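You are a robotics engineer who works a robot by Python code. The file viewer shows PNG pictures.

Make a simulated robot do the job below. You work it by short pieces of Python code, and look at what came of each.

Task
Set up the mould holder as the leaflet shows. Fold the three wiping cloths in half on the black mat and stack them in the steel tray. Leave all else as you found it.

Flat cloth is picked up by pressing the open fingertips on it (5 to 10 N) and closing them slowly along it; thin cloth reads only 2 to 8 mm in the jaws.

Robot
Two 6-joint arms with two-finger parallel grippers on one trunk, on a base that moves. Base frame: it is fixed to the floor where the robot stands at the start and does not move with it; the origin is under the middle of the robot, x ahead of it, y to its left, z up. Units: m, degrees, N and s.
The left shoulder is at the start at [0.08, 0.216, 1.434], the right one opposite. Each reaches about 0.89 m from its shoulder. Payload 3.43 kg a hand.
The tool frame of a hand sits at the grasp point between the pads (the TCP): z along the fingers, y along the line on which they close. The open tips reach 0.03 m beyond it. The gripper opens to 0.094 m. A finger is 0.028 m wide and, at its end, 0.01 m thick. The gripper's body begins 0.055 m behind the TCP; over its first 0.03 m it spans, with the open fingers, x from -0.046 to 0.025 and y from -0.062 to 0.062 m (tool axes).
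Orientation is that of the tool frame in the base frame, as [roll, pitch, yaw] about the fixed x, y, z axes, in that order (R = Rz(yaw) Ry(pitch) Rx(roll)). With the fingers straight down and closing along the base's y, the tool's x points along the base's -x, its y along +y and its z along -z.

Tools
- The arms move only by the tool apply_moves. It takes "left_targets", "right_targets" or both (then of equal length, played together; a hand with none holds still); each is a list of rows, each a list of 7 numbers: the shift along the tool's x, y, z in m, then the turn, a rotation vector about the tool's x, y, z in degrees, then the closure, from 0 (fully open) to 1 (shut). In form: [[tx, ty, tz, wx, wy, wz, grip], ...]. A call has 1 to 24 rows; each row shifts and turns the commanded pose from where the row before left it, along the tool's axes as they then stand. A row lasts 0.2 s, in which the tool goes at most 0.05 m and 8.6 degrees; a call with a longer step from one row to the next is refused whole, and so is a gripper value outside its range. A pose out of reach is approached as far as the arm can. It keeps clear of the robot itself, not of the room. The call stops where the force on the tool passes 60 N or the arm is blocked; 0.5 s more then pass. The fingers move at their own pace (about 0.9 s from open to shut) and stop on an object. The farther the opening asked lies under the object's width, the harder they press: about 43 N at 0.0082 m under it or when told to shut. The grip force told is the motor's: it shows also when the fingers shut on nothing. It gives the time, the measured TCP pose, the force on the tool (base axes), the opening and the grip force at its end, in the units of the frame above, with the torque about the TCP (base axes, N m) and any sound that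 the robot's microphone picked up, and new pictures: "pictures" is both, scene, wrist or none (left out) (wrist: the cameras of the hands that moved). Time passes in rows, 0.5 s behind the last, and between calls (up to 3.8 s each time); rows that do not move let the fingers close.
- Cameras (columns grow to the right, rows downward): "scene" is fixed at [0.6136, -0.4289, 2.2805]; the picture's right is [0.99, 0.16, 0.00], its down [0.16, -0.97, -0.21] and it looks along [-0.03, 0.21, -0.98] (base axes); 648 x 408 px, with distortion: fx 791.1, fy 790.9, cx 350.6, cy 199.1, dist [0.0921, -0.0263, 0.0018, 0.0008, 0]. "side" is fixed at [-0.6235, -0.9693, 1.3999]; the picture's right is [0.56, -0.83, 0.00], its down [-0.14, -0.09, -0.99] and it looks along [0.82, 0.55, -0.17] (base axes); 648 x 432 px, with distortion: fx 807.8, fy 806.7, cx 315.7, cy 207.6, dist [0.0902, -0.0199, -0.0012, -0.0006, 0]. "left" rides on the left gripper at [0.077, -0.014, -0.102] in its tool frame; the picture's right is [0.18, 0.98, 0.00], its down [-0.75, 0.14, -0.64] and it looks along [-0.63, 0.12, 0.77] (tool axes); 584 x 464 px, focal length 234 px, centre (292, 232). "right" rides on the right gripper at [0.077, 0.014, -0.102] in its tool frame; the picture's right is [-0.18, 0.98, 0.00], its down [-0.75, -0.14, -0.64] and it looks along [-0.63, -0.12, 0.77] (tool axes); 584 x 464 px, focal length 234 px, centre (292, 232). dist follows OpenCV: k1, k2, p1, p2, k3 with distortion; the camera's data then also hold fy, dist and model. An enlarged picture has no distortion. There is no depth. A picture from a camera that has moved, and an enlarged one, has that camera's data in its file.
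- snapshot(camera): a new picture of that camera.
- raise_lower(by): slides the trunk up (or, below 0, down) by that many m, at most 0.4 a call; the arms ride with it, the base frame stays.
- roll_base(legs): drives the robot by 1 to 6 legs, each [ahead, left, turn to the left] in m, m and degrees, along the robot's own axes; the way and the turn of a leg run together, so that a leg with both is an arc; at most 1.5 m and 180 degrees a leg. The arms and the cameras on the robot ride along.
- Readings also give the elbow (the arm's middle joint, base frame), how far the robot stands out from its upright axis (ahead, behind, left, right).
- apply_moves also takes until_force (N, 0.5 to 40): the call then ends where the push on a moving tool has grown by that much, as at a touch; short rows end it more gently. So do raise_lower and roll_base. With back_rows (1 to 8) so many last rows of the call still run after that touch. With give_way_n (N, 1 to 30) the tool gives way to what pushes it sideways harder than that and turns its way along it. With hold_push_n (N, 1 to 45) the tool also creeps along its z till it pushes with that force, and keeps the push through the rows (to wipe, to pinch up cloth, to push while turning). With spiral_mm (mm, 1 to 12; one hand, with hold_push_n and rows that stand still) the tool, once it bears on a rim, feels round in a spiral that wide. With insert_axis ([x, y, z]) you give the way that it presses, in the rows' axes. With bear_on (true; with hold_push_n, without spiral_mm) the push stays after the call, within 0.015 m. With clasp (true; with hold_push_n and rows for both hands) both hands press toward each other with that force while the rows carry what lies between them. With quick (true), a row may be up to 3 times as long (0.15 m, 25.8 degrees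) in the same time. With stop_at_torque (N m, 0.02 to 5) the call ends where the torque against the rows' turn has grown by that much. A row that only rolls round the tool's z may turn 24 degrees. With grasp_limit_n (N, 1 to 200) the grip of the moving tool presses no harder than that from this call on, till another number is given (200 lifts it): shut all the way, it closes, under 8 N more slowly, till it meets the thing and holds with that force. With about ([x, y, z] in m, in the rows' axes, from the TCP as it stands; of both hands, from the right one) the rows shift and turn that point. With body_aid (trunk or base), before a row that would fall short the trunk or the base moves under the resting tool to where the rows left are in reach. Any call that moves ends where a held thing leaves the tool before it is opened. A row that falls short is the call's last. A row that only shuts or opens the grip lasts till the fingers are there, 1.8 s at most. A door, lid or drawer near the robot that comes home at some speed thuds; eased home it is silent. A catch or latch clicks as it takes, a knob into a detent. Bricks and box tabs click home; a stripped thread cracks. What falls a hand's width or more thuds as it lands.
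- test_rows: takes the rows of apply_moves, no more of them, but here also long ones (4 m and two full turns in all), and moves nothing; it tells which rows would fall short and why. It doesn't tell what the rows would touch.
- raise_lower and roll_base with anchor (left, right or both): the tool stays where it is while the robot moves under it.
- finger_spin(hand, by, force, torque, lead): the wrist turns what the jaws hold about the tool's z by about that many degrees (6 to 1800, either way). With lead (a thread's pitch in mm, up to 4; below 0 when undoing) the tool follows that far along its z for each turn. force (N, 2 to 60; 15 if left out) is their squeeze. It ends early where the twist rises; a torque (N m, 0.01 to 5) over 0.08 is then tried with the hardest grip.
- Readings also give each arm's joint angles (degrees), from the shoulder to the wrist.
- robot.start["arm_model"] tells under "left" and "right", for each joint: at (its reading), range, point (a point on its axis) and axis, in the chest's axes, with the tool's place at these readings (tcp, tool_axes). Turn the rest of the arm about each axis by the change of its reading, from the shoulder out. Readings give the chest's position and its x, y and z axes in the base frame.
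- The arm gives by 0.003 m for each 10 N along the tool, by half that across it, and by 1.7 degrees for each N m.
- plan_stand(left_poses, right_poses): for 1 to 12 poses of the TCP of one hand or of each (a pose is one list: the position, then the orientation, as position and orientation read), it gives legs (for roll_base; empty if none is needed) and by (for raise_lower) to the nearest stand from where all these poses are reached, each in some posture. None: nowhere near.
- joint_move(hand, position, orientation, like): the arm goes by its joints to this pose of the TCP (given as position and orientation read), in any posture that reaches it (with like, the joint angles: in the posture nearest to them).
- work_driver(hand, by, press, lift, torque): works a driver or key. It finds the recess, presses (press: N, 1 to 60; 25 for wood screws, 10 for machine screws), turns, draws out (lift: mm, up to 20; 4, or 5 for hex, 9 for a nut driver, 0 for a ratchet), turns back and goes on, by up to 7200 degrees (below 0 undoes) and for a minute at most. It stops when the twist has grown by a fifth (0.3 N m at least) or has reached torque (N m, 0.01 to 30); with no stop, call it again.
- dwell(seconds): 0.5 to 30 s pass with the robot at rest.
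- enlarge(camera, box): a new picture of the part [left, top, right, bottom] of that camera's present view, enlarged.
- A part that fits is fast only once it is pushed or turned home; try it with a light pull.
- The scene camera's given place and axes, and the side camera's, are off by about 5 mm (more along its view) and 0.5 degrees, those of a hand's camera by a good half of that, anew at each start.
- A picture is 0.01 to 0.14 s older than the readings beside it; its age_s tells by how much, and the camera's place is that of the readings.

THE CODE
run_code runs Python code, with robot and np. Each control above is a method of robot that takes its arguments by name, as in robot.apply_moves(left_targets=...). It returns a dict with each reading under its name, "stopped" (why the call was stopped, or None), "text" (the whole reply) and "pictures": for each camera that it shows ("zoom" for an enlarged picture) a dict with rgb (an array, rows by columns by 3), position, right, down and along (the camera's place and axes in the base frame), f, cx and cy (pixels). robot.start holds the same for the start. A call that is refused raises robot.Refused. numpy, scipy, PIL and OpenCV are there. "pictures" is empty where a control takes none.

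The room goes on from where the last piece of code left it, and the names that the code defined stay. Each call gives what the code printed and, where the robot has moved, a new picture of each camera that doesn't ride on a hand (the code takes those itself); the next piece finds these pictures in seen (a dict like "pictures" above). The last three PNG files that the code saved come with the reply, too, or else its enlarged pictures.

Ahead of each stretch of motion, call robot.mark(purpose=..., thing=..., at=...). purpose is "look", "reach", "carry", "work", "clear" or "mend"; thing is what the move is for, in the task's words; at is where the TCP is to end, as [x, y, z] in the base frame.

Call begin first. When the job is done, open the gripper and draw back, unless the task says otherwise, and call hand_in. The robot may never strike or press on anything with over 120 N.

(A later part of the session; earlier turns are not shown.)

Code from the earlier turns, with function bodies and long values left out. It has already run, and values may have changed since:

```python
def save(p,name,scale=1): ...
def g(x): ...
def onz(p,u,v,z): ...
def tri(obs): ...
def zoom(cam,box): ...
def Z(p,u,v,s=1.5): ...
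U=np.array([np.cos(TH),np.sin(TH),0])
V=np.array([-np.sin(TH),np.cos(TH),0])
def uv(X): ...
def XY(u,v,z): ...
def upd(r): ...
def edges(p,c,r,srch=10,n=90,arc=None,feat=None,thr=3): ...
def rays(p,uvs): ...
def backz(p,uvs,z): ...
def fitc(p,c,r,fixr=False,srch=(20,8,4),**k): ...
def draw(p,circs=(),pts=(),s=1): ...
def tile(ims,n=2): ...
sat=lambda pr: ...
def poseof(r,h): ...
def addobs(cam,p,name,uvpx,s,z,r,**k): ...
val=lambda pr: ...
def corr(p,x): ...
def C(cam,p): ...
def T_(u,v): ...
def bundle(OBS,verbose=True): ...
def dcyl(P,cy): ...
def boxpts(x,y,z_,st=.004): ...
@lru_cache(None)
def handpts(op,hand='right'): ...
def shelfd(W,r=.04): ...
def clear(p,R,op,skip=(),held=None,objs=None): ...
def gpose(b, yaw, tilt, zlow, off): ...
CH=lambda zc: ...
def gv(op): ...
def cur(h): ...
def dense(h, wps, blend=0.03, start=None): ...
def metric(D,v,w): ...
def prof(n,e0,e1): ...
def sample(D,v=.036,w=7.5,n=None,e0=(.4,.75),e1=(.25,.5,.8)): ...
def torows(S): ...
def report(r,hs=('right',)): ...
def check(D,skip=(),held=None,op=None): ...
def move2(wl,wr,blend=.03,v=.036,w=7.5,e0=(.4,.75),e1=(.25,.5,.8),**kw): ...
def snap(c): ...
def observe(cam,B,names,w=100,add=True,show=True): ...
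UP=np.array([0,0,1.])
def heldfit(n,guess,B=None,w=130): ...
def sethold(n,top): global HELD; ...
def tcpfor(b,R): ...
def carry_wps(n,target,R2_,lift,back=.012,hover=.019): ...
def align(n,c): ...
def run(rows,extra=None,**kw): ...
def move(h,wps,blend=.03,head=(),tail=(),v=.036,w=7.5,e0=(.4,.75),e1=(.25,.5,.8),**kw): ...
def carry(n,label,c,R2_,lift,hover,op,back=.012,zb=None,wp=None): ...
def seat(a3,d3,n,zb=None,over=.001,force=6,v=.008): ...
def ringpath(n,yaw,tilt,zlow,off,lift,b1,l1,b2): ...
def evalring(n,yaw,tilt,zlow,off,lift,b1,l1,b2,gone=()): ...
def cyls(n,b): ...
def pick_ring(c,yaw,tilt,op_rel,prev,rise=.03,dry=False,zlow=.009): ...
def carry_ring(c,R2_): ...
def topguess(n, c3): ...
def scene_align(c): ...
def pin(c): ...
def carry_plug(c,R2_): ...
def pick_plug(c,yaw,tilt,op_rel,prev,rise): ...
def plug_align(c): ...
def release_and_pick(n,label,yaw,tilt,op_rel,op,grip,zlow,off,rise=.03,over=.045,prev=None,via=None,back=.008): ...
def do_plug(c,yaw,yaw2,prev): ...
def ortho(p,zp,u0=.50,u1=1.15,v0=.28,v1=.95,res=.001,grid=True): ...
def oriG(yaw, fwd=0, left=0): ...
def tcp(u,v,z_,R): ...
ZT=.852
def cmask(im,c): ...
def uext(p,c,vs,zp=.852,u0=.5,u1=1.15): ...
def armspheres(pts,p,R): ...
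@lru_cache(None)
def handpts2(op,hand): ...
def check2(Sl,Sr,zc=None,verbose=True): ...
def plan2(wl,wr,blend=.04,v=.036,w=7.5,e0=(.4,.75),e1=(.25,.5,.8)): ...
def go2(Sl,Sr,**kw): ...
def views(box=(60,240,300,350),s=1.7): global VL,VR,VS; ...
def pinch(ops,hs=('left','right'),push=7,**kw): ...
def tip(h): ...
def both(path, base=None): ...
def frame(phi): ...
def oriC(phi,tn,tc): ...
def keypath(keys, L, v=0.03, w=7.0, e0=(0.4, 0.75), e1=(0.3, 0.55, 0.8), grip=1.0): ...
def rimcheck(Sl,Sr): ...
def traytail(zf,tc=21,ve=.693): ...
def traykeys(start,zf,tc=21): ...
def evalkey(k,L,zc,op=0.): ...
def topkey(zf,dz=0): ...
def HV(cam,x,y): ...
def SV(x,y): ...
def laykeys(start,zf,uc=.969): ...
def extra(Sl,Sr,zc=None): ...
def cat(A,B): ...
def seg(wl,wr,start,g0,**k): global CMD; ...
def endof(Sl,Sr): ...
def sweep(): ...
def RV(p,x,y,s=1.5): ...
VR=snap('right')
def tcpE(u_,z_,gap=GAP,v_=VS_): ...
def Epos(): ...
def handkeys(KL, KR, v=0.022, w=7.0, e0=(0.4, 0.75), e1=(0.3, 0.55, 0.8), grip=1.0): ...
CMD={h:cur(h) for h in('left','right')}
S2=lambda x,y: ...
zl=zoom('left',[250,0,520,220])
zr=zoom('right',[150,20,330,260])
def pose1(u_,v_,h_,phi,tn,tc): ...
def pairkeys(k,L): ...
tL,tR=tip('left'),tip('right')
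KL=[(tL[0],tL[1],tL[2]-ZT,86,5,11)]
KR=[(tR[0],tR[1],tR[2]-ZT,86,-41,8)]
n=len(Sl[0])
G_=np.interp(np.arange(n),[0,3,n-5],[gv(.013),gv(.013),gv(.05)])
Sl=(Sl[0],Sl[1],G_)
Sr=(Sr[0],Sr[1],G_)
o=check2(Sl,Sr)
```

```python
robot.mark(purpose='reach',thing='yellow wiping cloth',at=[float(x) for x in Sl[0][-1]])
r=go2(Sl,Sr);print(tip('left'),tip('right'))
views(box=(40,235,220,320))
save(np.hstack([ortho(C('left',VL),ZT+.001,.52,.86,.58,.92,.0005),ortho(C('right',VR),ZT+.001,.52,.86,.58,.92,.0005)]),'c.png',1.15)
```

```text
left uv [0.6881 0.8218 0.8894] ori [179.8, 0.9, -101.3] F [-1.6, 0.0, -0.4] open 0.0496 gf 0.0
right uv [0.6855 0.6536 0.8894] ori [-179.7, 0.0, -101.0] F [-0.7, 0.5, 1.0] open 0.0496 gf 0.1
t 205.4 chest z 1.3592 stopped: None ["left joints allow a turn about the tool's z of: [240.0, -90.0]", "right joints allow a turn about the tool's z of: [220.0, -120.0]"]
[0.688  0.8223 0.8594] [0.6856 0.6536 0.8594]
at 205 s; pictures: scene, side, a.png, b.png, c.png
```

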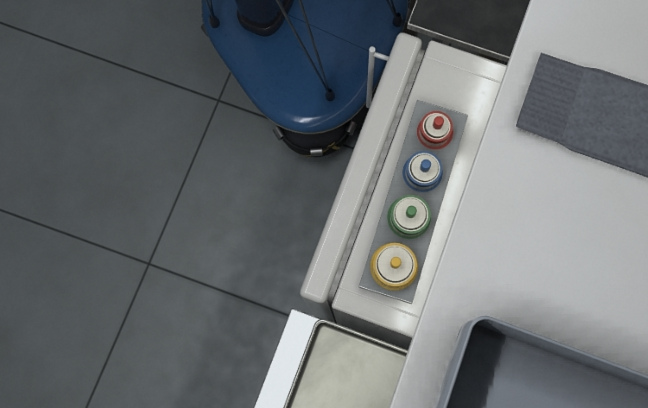

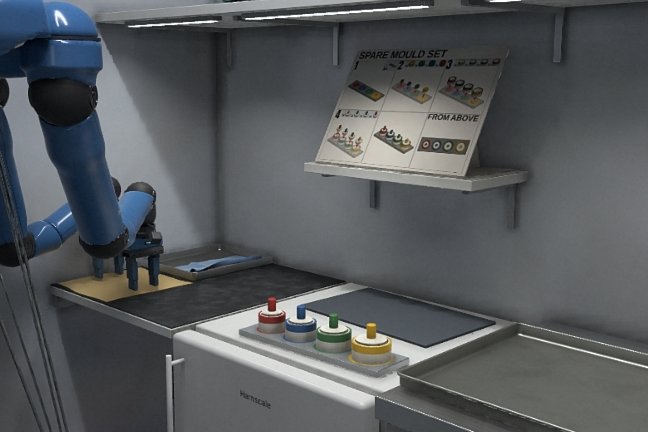

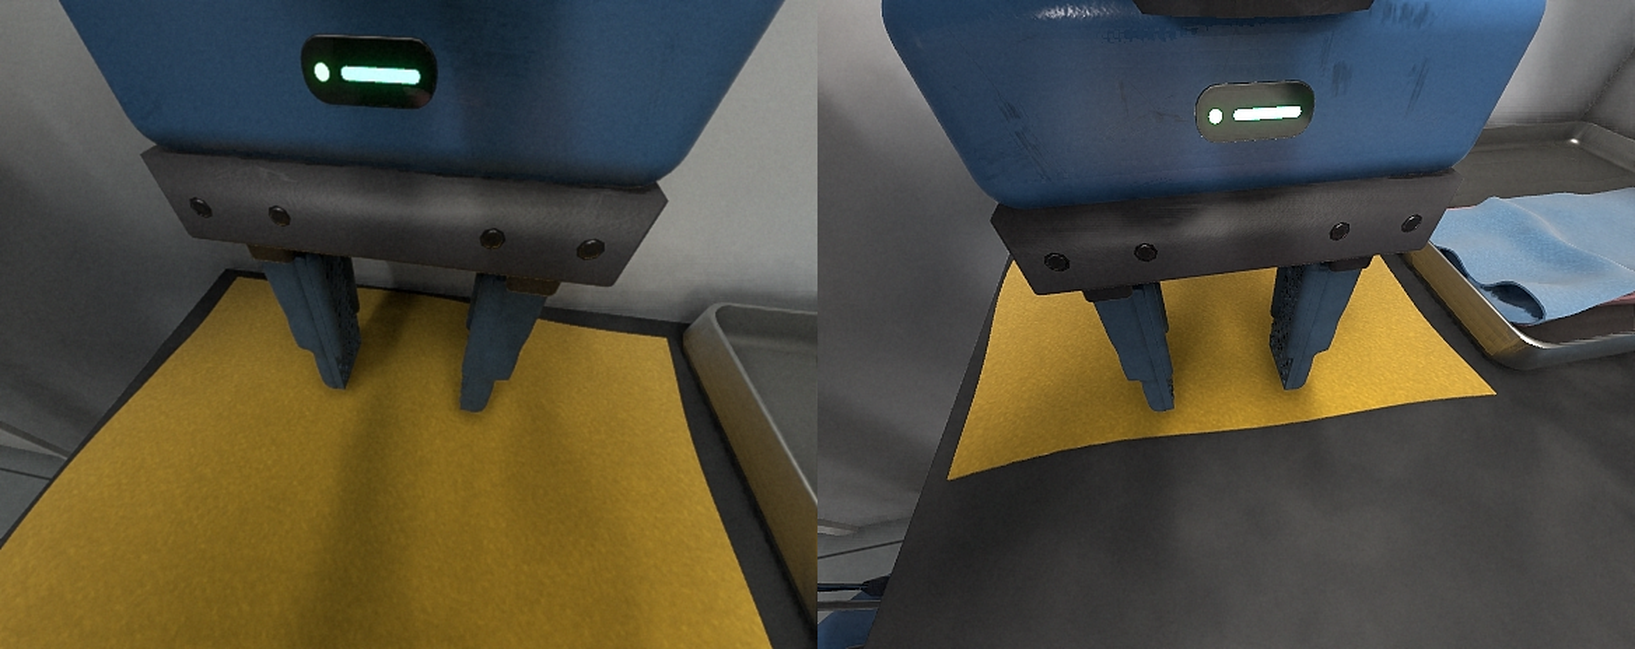

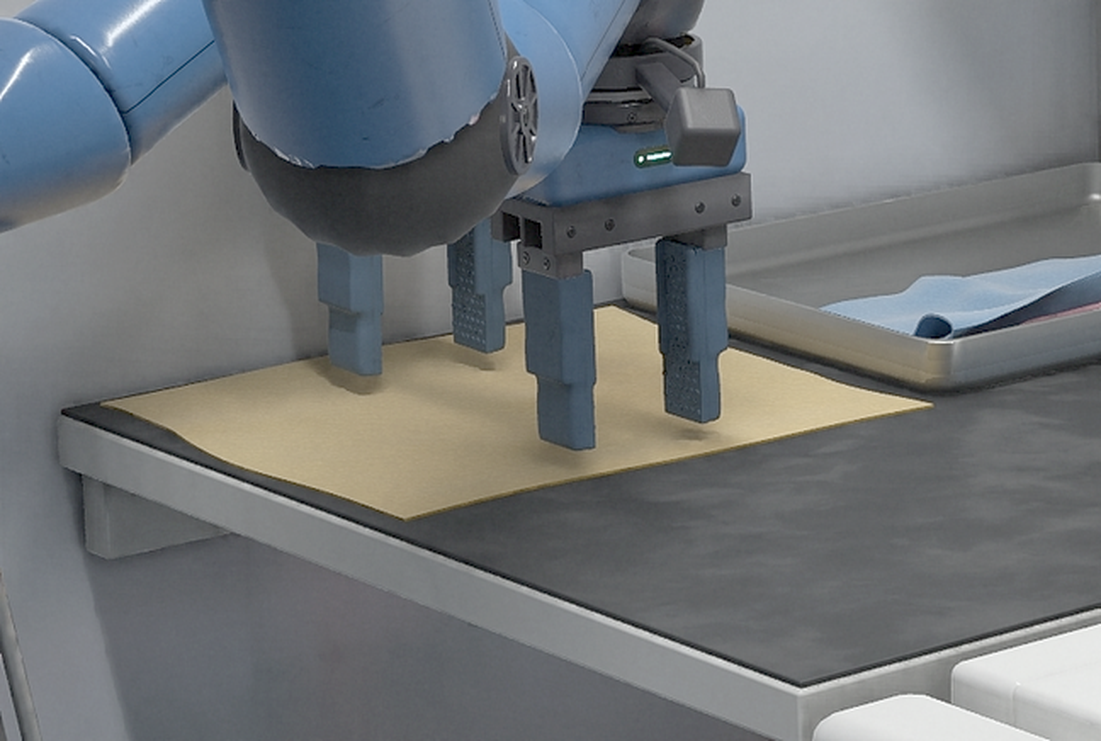

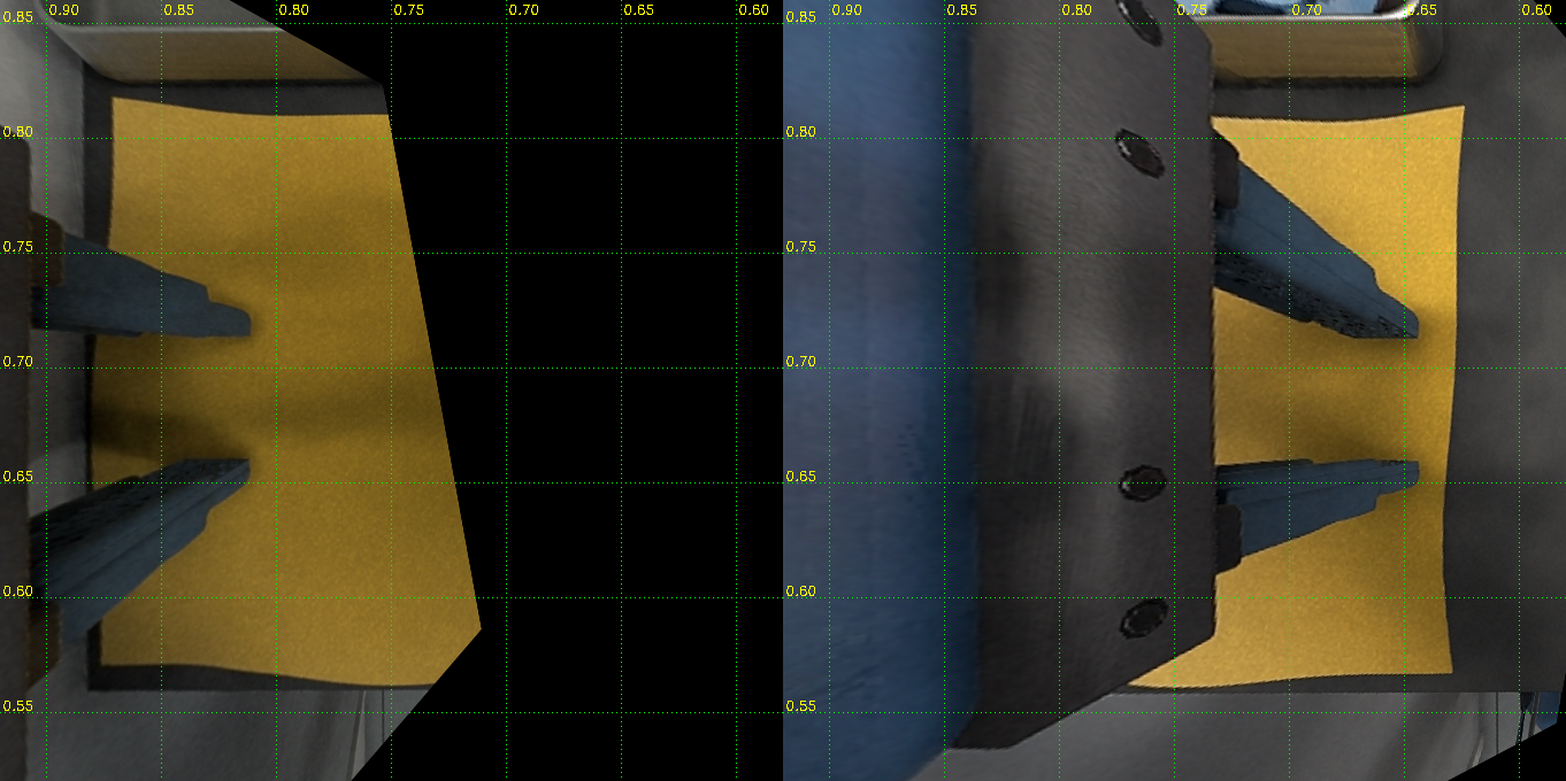

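```python
robot.mark(purpose='reach',thing='yellow wiping cloth',at=[float(x) for x in XY(.691,.822,ZT+.03)])
rows={}
for h,d in(('left',U*.003-UP*.004),('right',U*.0035+V*.002-UP*.004)):
    R=CMD[h][1];rows[h]=[[*map(float,R.T@d),0,0,0,gv(.05)]]+[[0,0,0,0,0,0,gv(o_)] for o_ in [.05]*5+[.044,.038,.032,.026,.020,.014,.008,0.]]
r=run(rows,hold_push_n=7);print(tip('left'),tip('right'))
views(box=(40,235,220,320))
```

```text
left off the aim by [-1.2763 -0.0462 -3.1168]
right off the aim by [-1.864   0.0815 -2.92  ]
left uv [0.6905 0.8208 0.8813] ori [179.8, 1.0, -101.4] F [-2.3, -0.7, 7.2] open 0.002 gf 42.8
right uv [0.6882 0.656  0.8815] ori [-179.8, 0.3, -100.8] F [-0.9, 1.9, 5.7] open 0.0024 gf 35.9
t 211.0 chest z 1.3592 stopped: None ["left joints allow a turn about the tool's z of: [240.0, -90.0]", "right joints allow a turn about the tool's z of: [220.0, -120.0]"]
[0.6904 0.8214 0.8513] [0.6883 0.6561 0.8515]
at 211 s; pictures: scene, side, a.png, b.png
```

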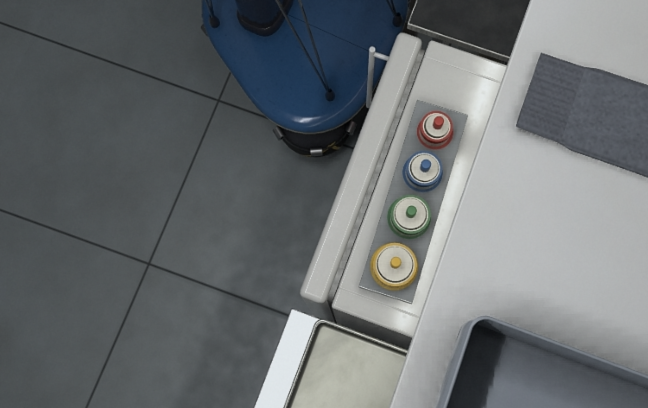

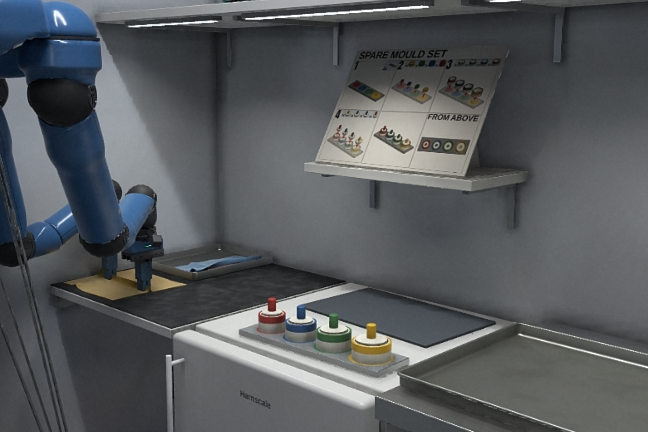

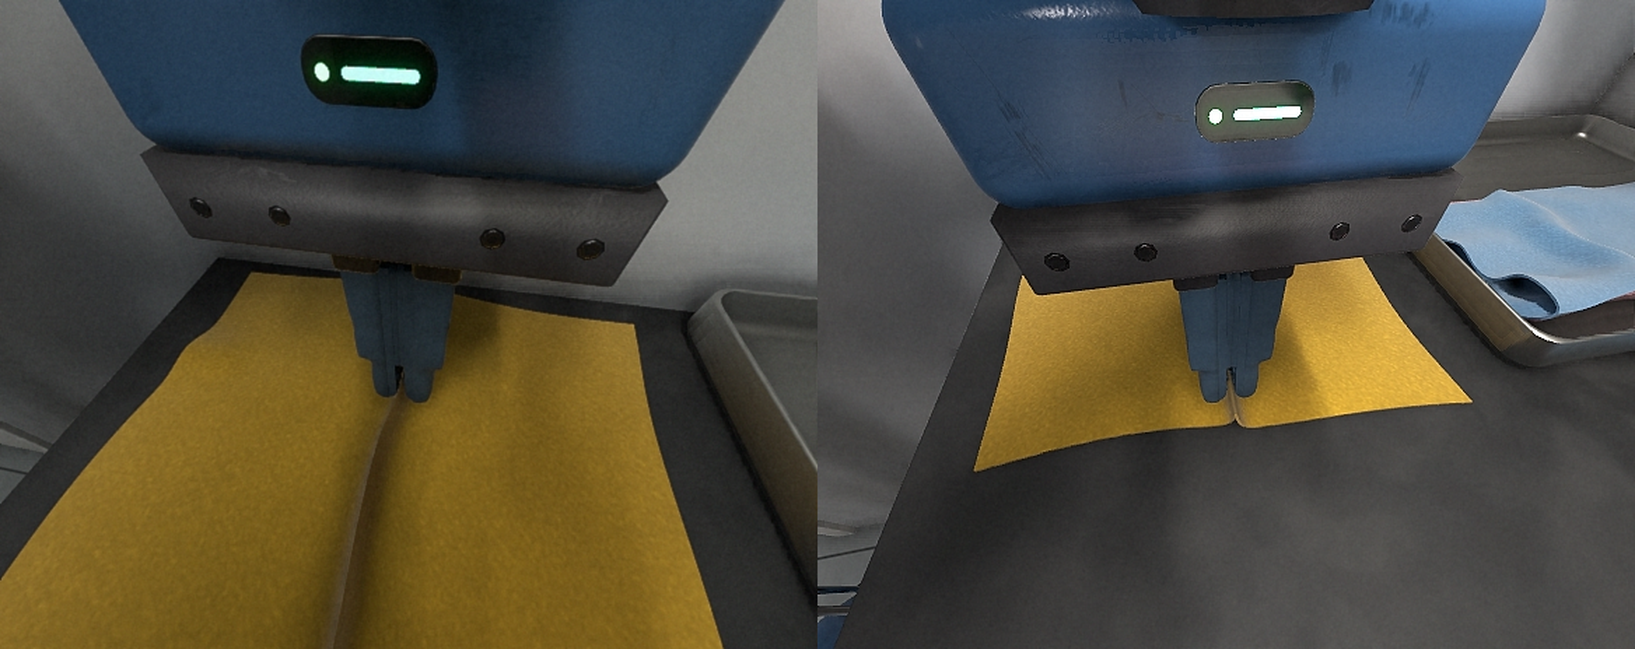

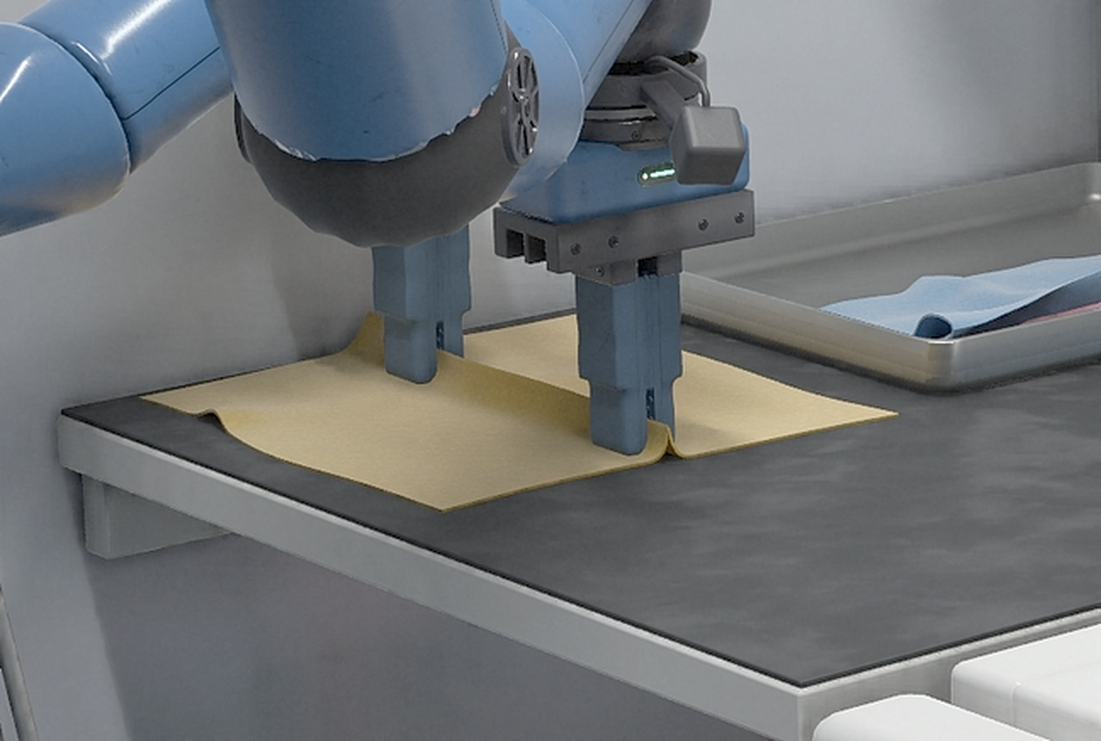

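```python
for h in('left','right'): p,R=cur(h);CMD[h]=(p+R[:,2]*.002,R)
tL,tR=[uv(CMD[h][0]+CMD[h][1][:,2]*.03) for h in('left','right')];m=(tL+tR)/2;L=np.linalg.norm((tL-tR)[:2]);ph0=np.degrees(np.arctan2(*(tL-tR)[:2]));print(m,L,ph0)
L=.1655
keys=[(m[0],m[1],m[2]-ZT,ph0,0,1,0,0),(.712,.735,.055,0,14,1,13,1),(.745,.728,.105,0,25,1,23,1),(.775,.722,.135,0,30,1,28,1)]
Sl,Sr=keypath(keys,L,v=.024);o=check2(Sl,Sr);extra(Sl,Sr);print(o[:,1].round(),o[:,7].round(),o[:,8].round())
if o[:,1].min()>10 and o[:,2].min()>8 and o[:,5:7].max()<1:
    robot.mark(purpose='work',thing='yellow wiping cloth',at=[float(x) for x in Sl[0][-1]])
    r=go2(Sl,Sr);print(tip('left'),tip('right'))
    views(box=(40,190,240,320))
```

```text
[0.6893 0.7388 0.8494] 0.16526909737656656 0.7160376638785676
rows 9 arms 16@0 wall 12@0 shelf 360 plug 386 ikerr L0.0@5 R0.0@9 j6min -112 -102 elbmin 109 72 j7 79 53
arm to table 121, hand to shelf 321
[16. 17. 18. 19. 19. 19. 19. 19. 19. 19.] [-112. -112. -111. -109. -107. -106. -104. -104. -103. -103.] [-101. -101. -102. -102. -102. -102. -101. -100. -100.  -99.]
right off the aim by [ 2.6579  0.3522 -1.6853]
left uv [0.7609 0.8055 1.0119] ori [-149.9, 0.7, -100.9] F [-1.7, -1.4, -0.8] open 0.002 gf 43.2
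right uv [0.7636 0.6391 1.0118] ori [-152.4, 0.6, -101.0] F [-0.4, 2.3, 0.3] open 0.0024 gf 34.7
t 213.3 chest z 1.3591 stopped: None ["left joints allow a turn about the tool's z of: [250.0, -90.0]", "right joints allow a turn about the tool's z of: [220.0, -110.0]"]
[0.7759 0.8058 0.9859] [0.7775 0.6394 0.9852]
at 215 s; pictures: scene, side, a.png, b.png
```

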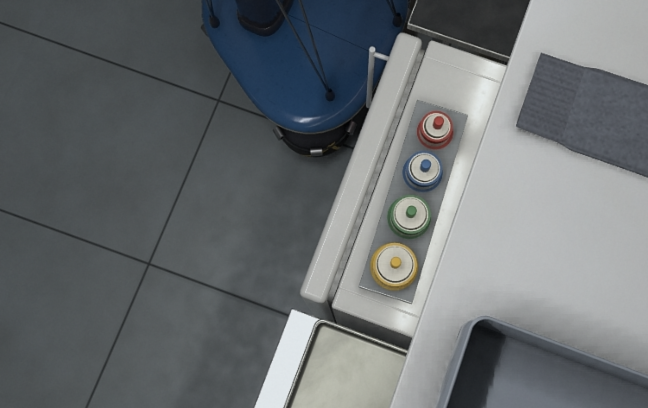

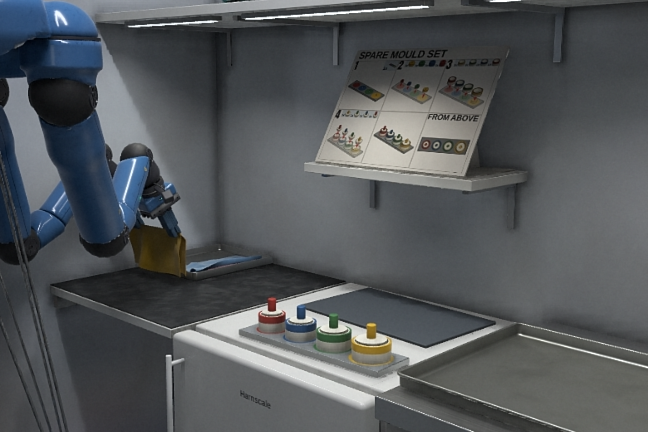

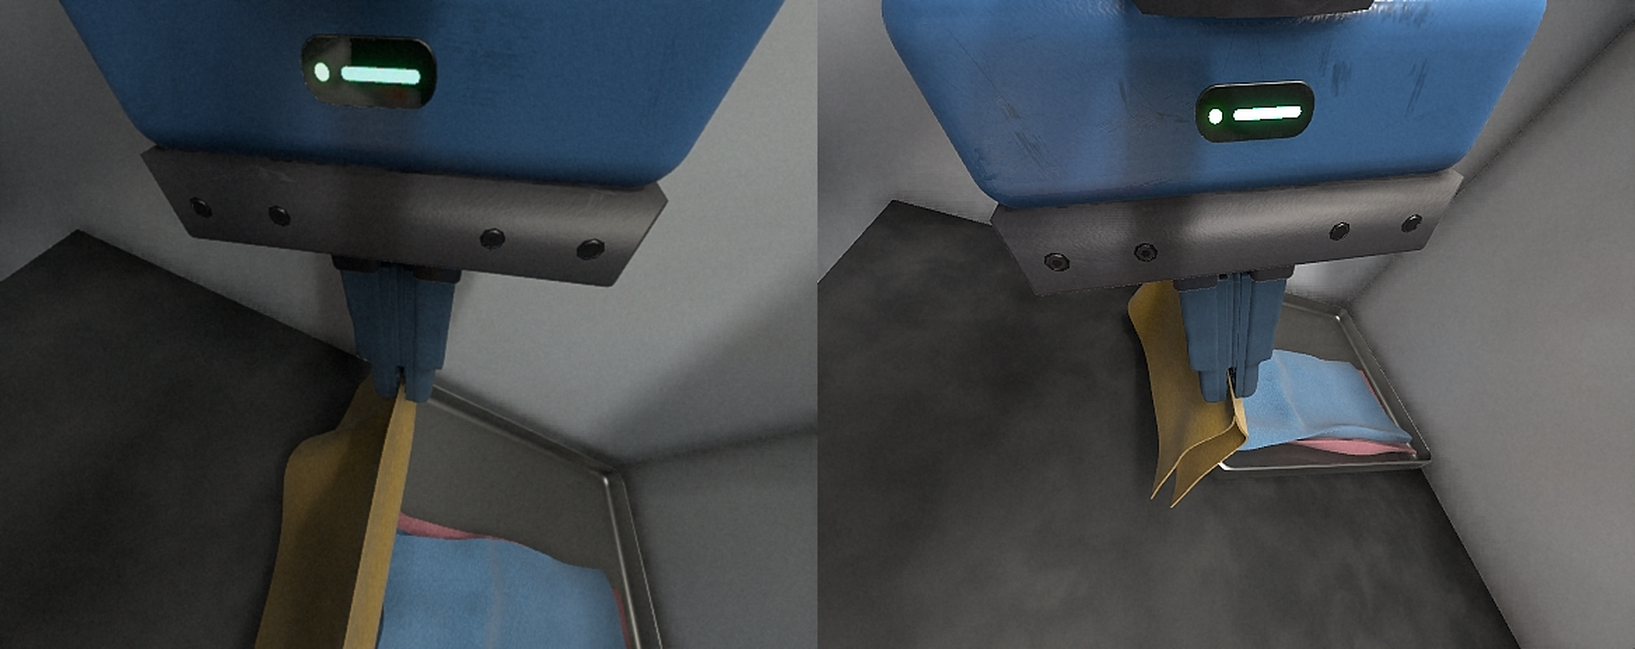

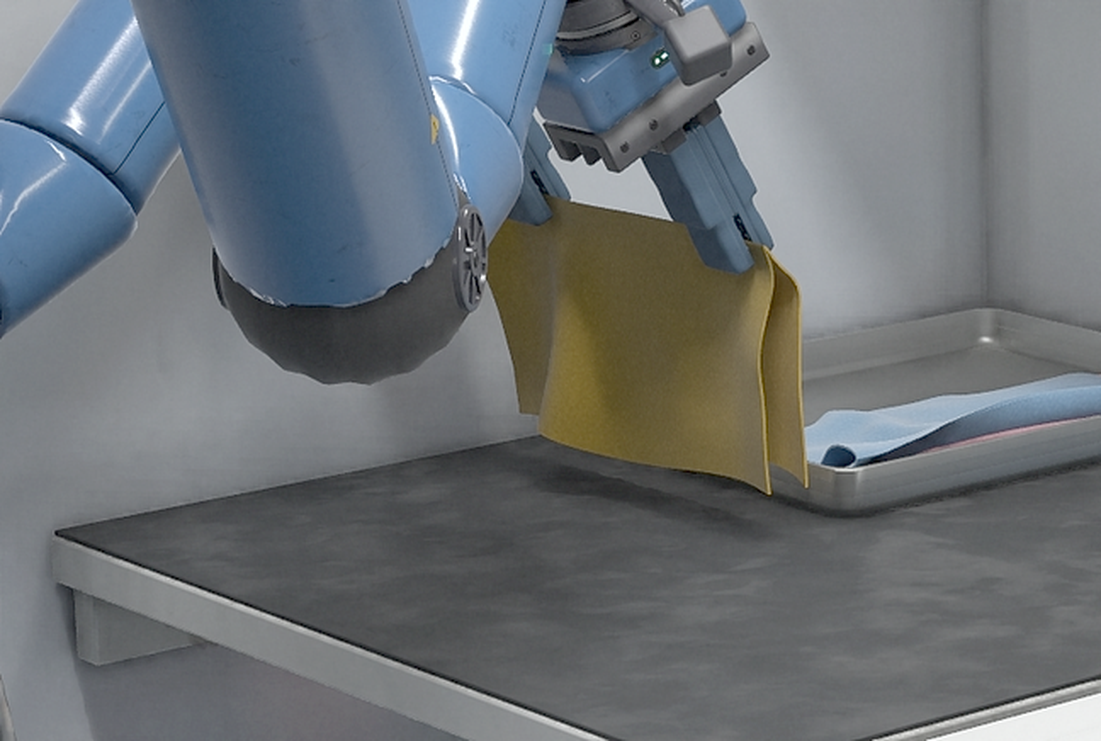

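```python
for nm,a,b in [('near corner',(1152,498),(769,494)),('far corner',(1172,507),(807,487)),('flare',(1129,310),(541,432))]:
    X,e=tri([HV('right',*a),SV(*b)]);print(nm,uv(X),np.round(e,4))
keys=[(.7765,.7225,.1335,0,30,1,28,1),(.766,.722,.112,0,30,1,28,1),(.738,.721,.088,0,30,1,28,1),(.69,.72,.045,0,31,1,29,1),(.648,.72,.011,0,31,1,29,1)]
Sl,Sr=keypath(keys,L,v=.022);o=check2(Sl,Sr);extra(Sl,Sr);print(o[:,1].round(),o[:,7].round(),o[:,9].round())
if o[:,1].min()>10 and o[:,2].min()>8 and o[:,5:7].max()<1:
    robot.mark(purpose='work',thing='yellow wiping cloth',at=[float(x) for x in Sl[0][-1]])
    r=go2(Sl,Sr);print(tip('left'),tip('right'))
    views(box=(40,220,220,320))
```

```text
near corner [0.7743 0.6172 0.8754] [0.0009 0.0009]
far corner [0.7883 0.6096 0.8772] [0.0009 0.0009]
flare [0.7575 0.7784 0.8794] [0.0029 0.0029]
rows 11 arms 18@0 wall 28@0 shelf 360 plug 375 ikerr L0.0@8 R0.0@6 j6min -103 -100 elbmin 128 93 j7 79 53
arm to table 111, hand to shelf 320
[18. 18. 18. 18. 19. 19. 19. 19. 19. 19. 19. 19.] [-103. -102.  -99.  -97.  -95.  -91.  -88.  -84.  -81.  -79.  -77.  -76.] [128. 128. 128. 128. 129. 130. 131. 131. 131. 131. 130. 130.]
left off the aim by [26.4928 -0.1113 20.1879]
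right off the aim by [33.3987 -0.0512 27.8645]
left uv [0.659  0.8022 0.9089] ori [-148.9, 1.0, -100.9] F [-0.3, -0.6, -0.2] open 0.002 gf 42.6
right uv [0.6669 0.6367 0.9171] ori [-151.1, 1.2, -100.9] F [-0.2, 0.3, 1.4] open 0.0024 gf 35.1
t 217.1 chest z 1.3592 stopped: None ["right hand out of reach, approached as far as the arm can: row 8 (row 8: the arm would meet the robot's body; short by 0.01 m and 0.0 degrees)", "left joints allow a turn about the tool's z of: [240.0, -100.0]", "right joints allow a turn about the tool's z of: [210.0, -130.0]"]
[0.6745 0.8027 0.8832] [0.6814 0.6373 0.8908]
at 217 s; pictures: scene, side, a.png, b.png
```

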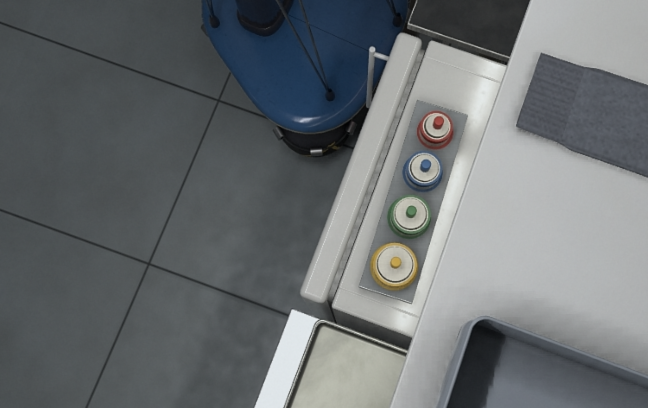

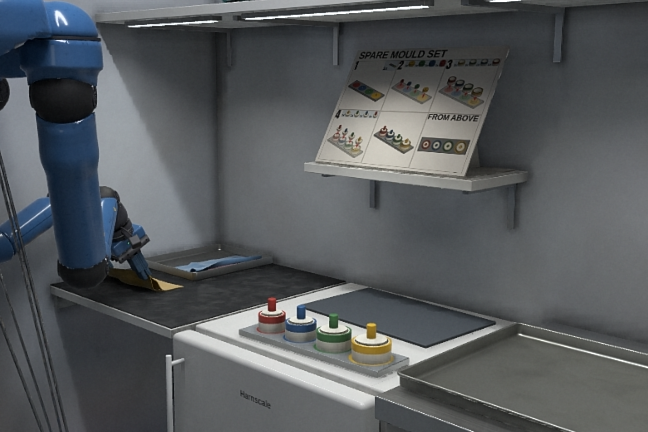

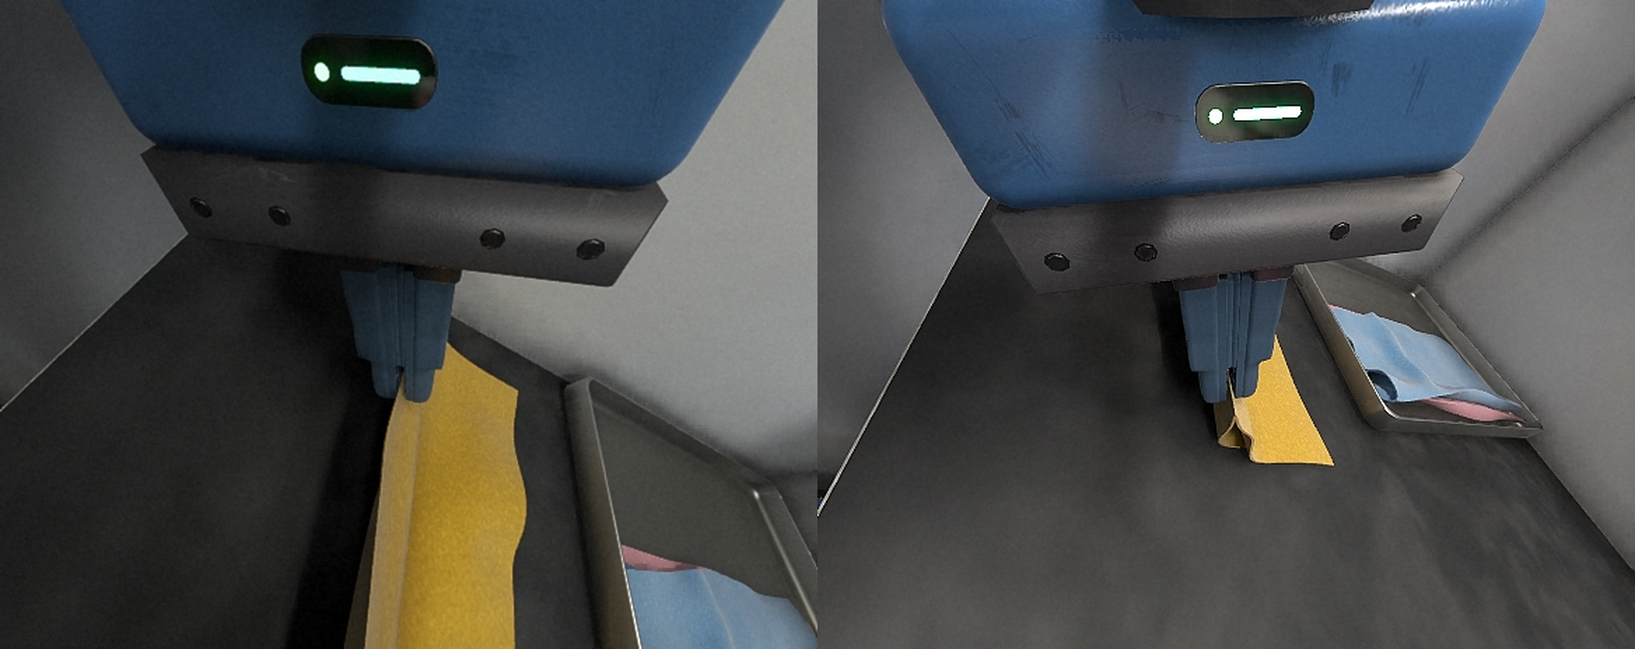

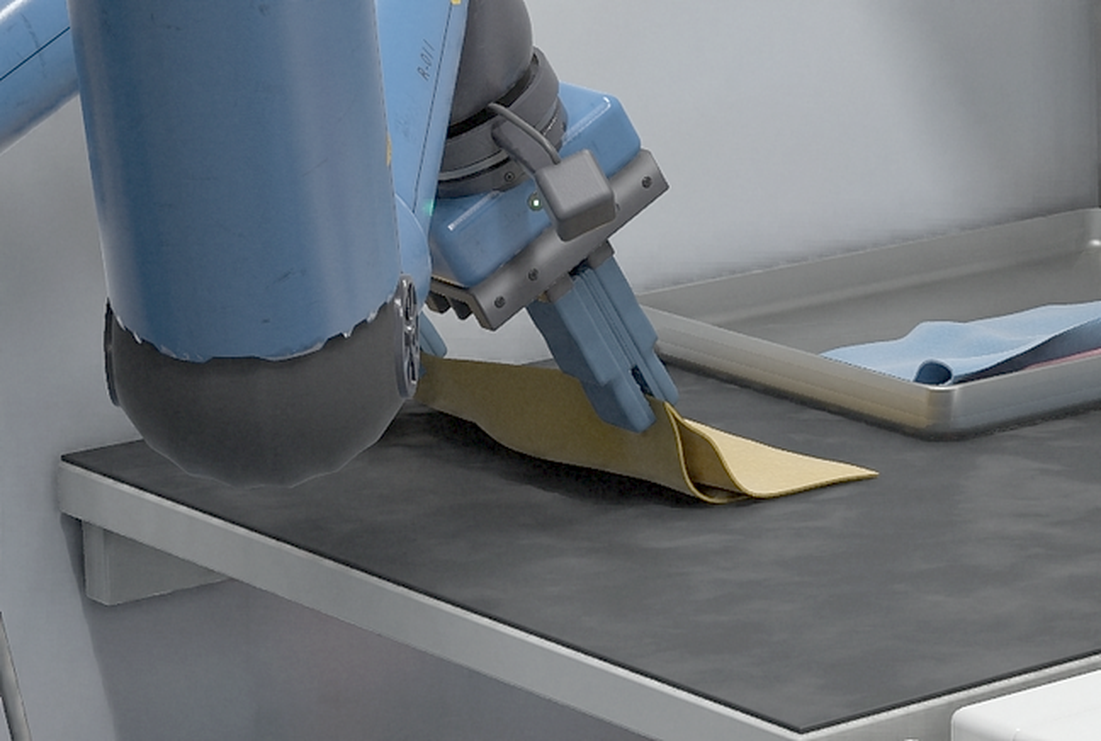

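```python
tL,tR=tip('left'),tip('right')
for tn_,ue in[(20,.657),(15,.657),(12,.657)]:
    KL=[(tL[0],tL[1],tL[2]-ZT,0,31,1),(ue,.8027,.010,0,tn_+2,1)];KR=[(tR[0],tR[1],tR[2]-ZT,0,29,1),(ue,.6373,.010,0,tn_,1)]
    Sl,Sr=handkeys(KL,KR,v=.016,w=5.,e0=(.6,),e1=(.4,.7));o=check2(Sl,Sr)
    tr=robot.test_rows(left_targets=torows(Sl),right_targets=torows(Sr));print(tn_,tr['text'])
```

```text
rows 4 arms 18@2 wall 31@1 shelf 432 plug 372 ikerr L0.0@3 R0.0@2 j6min -89 -95 elbmin 128 95 j7 73 42
20 every row is in reach
rows 5 arms 18@2 wall 31@1 shelf 418 plug 371 ikerr L0.0@4 R0.0@3 j6min -96 -98 elbmin 126 94 j7 75 43
15 every row is in reach
rows 5 arms 18@2 wall 31@1 shelf 409 plug 370 ikerr L0.0@1 R0.0@3 j6min -100 -100 elbmin 125 92 j7 75 44
12 every row is in reach
at 217 s; pictures: scene, side
```

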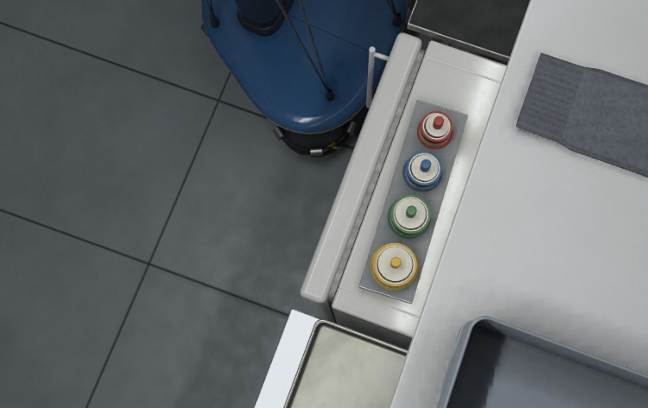

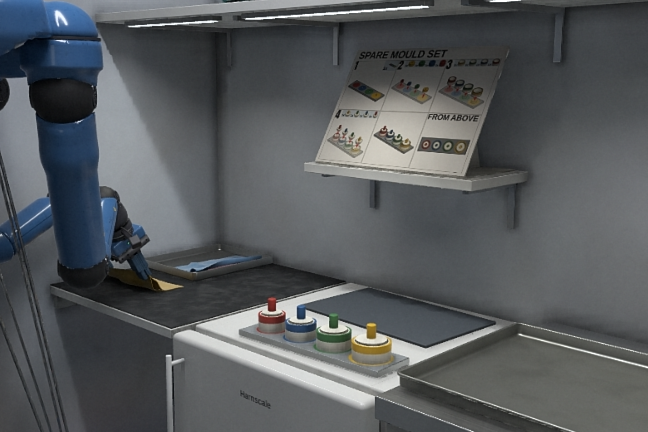

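```python
KL=[(tL[0],tL[1],tL[2]-ZT,0,31,1),(.657,.8027,.009,0,22,1)];KR=[(tR[0],tR[1],tR[2]-ZT,0,29,1),(.657,.6373,.009,0,20,1)]
Sl,Sr=handkeys(KL,KR,v=.016,w=5.,e0=(.6,),e1=(.4,.7));o=check2(Sl,Sr);extra(Sl,Sr)
robot.mark(purpose='work',thing='yellow wiping cloth',at=[float(x) for x in Sl[0][-1]])
r=go2(Sl,Sr);print(tip('left'),tip('right'))
views(box=(40,220,220,320))
```

```text
rows 4 arms 18@2 wall 31@1 shelf 432 plug 372 ikerr L0.0@3 R0.0@2 j6min -89 -95 elbmin 128 95 j7 73 42
arm to table 121, hand to shelf 413
left uv [0.646  0.8028 0.8885] ori [-157.8, 1.1, -101.1] F [-0.3, -1.1, -0.5] open 0.002 gf 42.8
right uv [0.6472 0.637  0.8888] ori [-159.5, 0.9, -101.0] F [-0.5, 0.5, 1.1] open 0.0024 gf 34.8
t 218.6 chest z 1.3592 stopped: None ["left joints allow a turn about the tool's z of: [240.0, -90.0]", "right joints allow a turn about the tool's z of: [210.0, -130.0]"]
[0.6573 0.8033 0.8607] [0.6578 0.6374 0.8607]
at 219 s; pictures: scene, side, a.png, b.png
```

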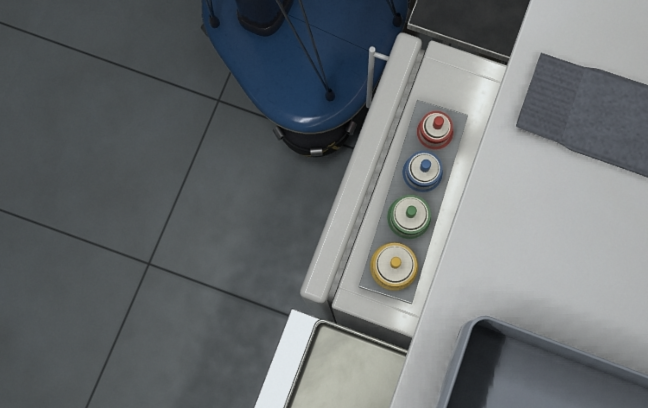

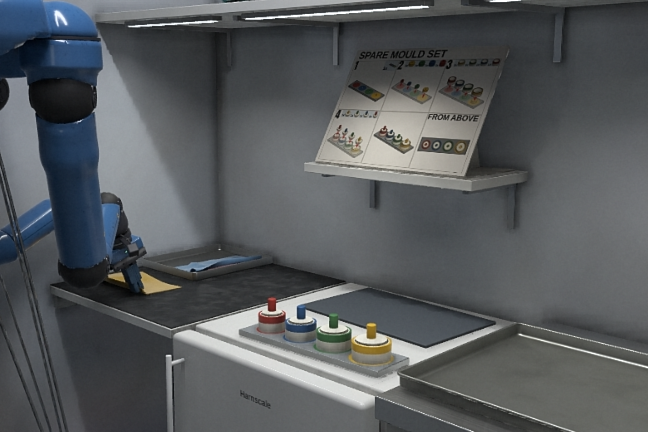

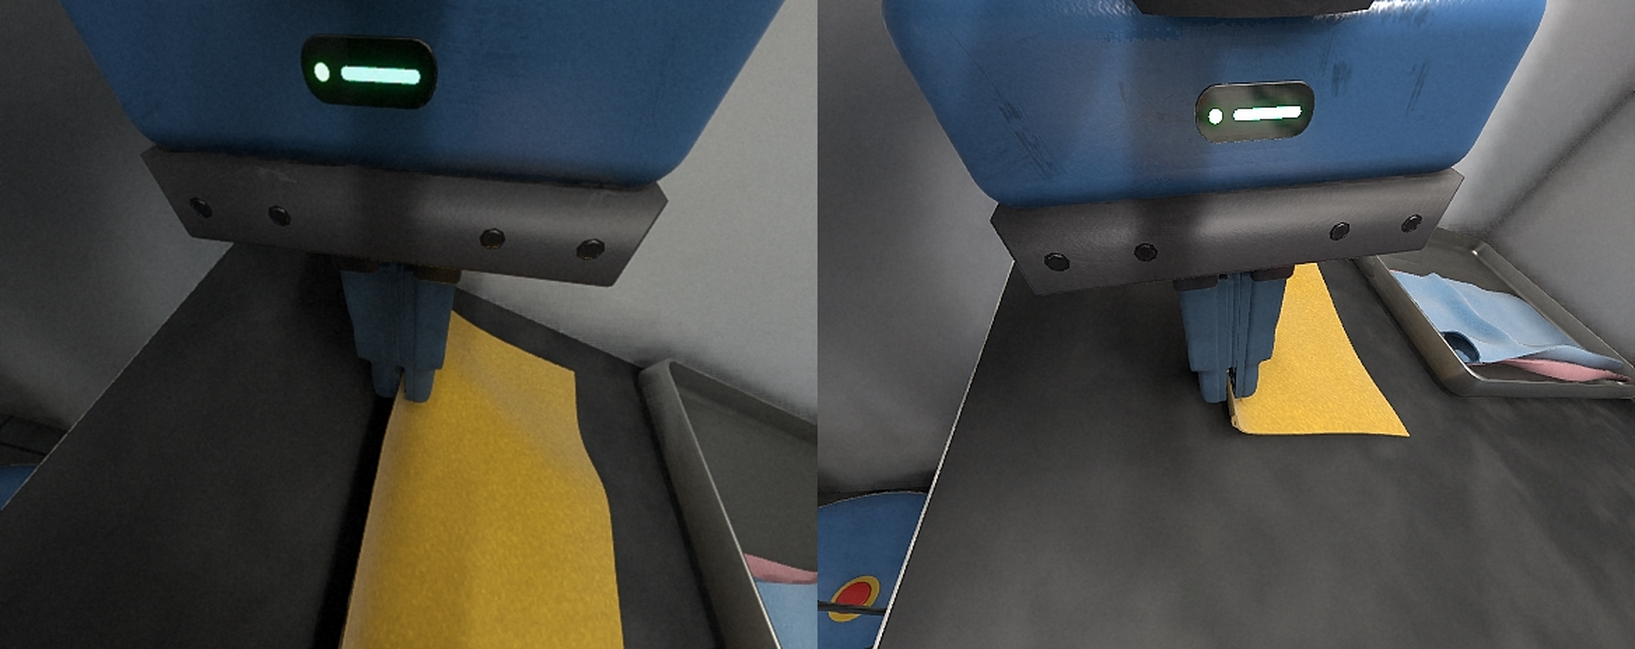

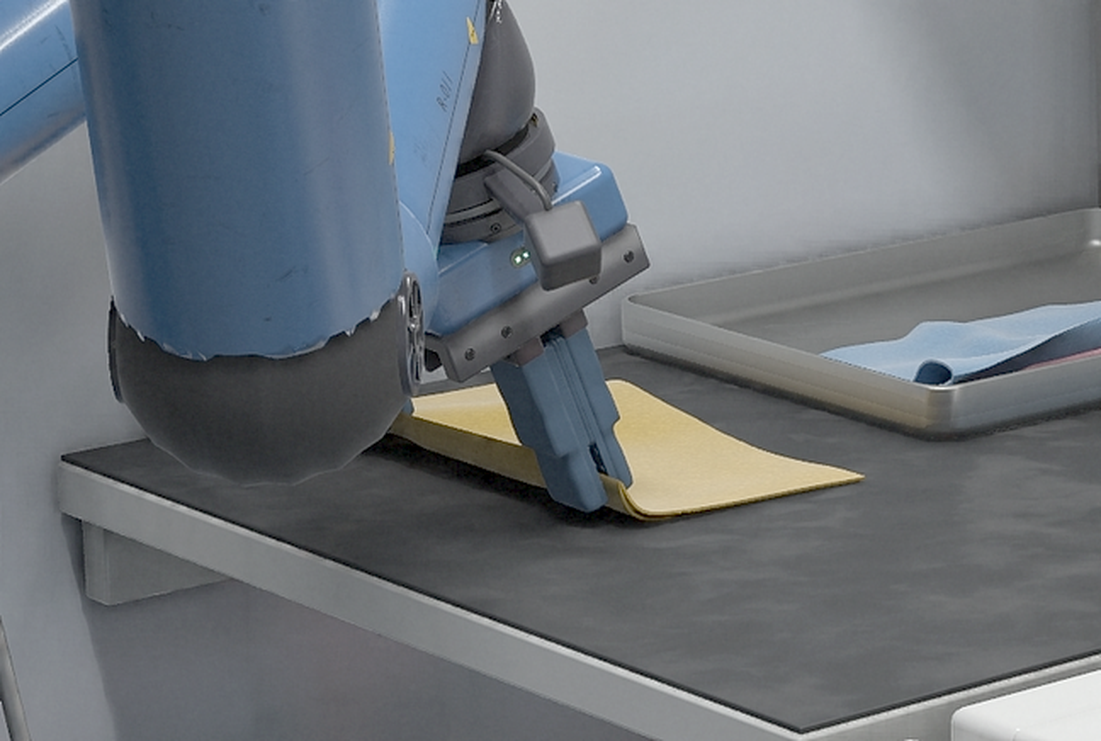

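```python
for nm,a in [('R free corner',HV('right',1409,436)),('L free corner',HV('left',574,371)),('L side',HV('left',455,312))]: print(nm,uv(onz(*a,ZT+.003)))
tL,tR=tip('left'),tip('right');m=(tL+tR)/2;uc=.953
keys=[(m[0],m[1],m[2]-ZT,0,22,1,20,1),(.705,.719,.075,0,25,1,23,1),(.765,.718,.15,8,30,4,24,6),(.86,.735,.185,48,23,16,-6,25),(uc,.790,.18,90,8,12,-40,3)]
for k in keys[1:]: print(k,evalkey(k,L,1.359))
Sl,Sr=keypath(keys,L,v=.028);o=check2(Sl,Sr);extra(Sl,Sr);print(o[:,1].round(),o[:,2].round(),o[:,7].round(),o[:,8].round())
rl,rr=torows(Sl),torows(Sr);print(len(rl))
print(robot.test_rows(left_targets=rl[:24],right_targets=rr[:24])['text'])
for k in [keys[-1],(uc,.79,.135,90,8,12,-40,3),(uc,.735,.06,90,7,12,-39,2),(uc,.688,.03,90,3,12,-38,2)]: print(k,evalkey(k,L,1.238),evalkey(k,L,1.28))
```

```text
R free corner [0.7637 0.606  0.855 ]
L free corner [0.766  0.8518 0.855 ]
L side [0.6805 0.8587 0.855 ]
(0.705, 0.719, 0.075, 0, 25, 1, 23, 1) (array([ 19.,  31.,  76.,  78.,  32., 124.,   0.,   0.]), 131, 98)
(0.765, 0.718, 0.15, 8, 30, 4, 24, 6) (array([ 21.,  37.,  80.,  89.,  28., 136.,   0.,   0.]), 129, 98)
(0.86, 0.735, 0.185, 48, 23, 16, -6, 25) (array([ 32.,  75.,  58.,  96.,  16., 158.,   0.,   0.]), 99, 88)
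(0.953, 0.79, 0.18, 90, 8, 12, -40, 3) (array([ 23.,  69.,  41.,  58.,  15., 150.,   0.,   0.]), 43, 36)
rows 23 arms 19@0 wall 11@18 shelf 212 plug 372 ikerr L0.0@20 R0.0@21 j6min -108 -108 elbmin 43 36 j7 77 49
arm to table 120, hand to shelf 199
[19. 19. 19. 19. 19. 19. 20. 21. 22. 23. 25. 26. 27. 29. 31. 33. 33. 32. 30. 30. 29. 27. 24. 23.] [31. 31. 31. 31. 32. 31. 31. 29. 27. 25. 24. 23. 23. 19. 17. 14. 12. 11. 11. 11. 12. 13. 14. 15.] [ -89.  -91.  -93.  -97. -100. -102. -104. -106. -107. -108. -108. -108. -107. -106. -105. -104. -103. -102. -101.  -99.  -98.  -96.  -94.  -93.] [ -95.  -96.  -97.  -99. -101. -103. -105. -106. -106. -107. -108. -107. -106. -104. -102. -100.  -97.  -94.  -91.  -87.  -83.  -79.  -76.  -74.]
23
every row is in reach
(0.953, 0.79, 0.18, 90, 8, 12, -40, 3) (array([ 23.,  69.,   8.,  41.,  15., 150.,   0.,   0.]), 47, 47) (array([ 23.,  69.,  16.,  45.,  15., 150.,   0.,   0.]), 47, 45)
(0.953, 0.79, 0.135, 90, 8, 12, -40, 3) (array([ 23.,  69.,  17.,  46.,  15., 107.,   0.,   0.]), 47, 45) (array([ 23.,  69.,  29.,  52.,  15., 107.,   0.,   0.]), 45, 41)
(0.953, 0.735, 0.06, 90, 7, 12, -39, 2) (array([20., 64., 40., 61., 72., 40.,  0.,  0.]), 46, 51) (array([20., 64., 56., 69., 72., 40.,  0.,  0.]), 42, 45)
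(0.953, 0.688, 0.03, 90, 3, 12, -38, 2) (array([18., 52., 50., 62., 97., 28.,  0.,  0.]), 44, 56) (array([18., 52., 62., 71., 97., 28.,  0.,  0.]), 37, 50)
at 219 s; pictures: scene, side
```

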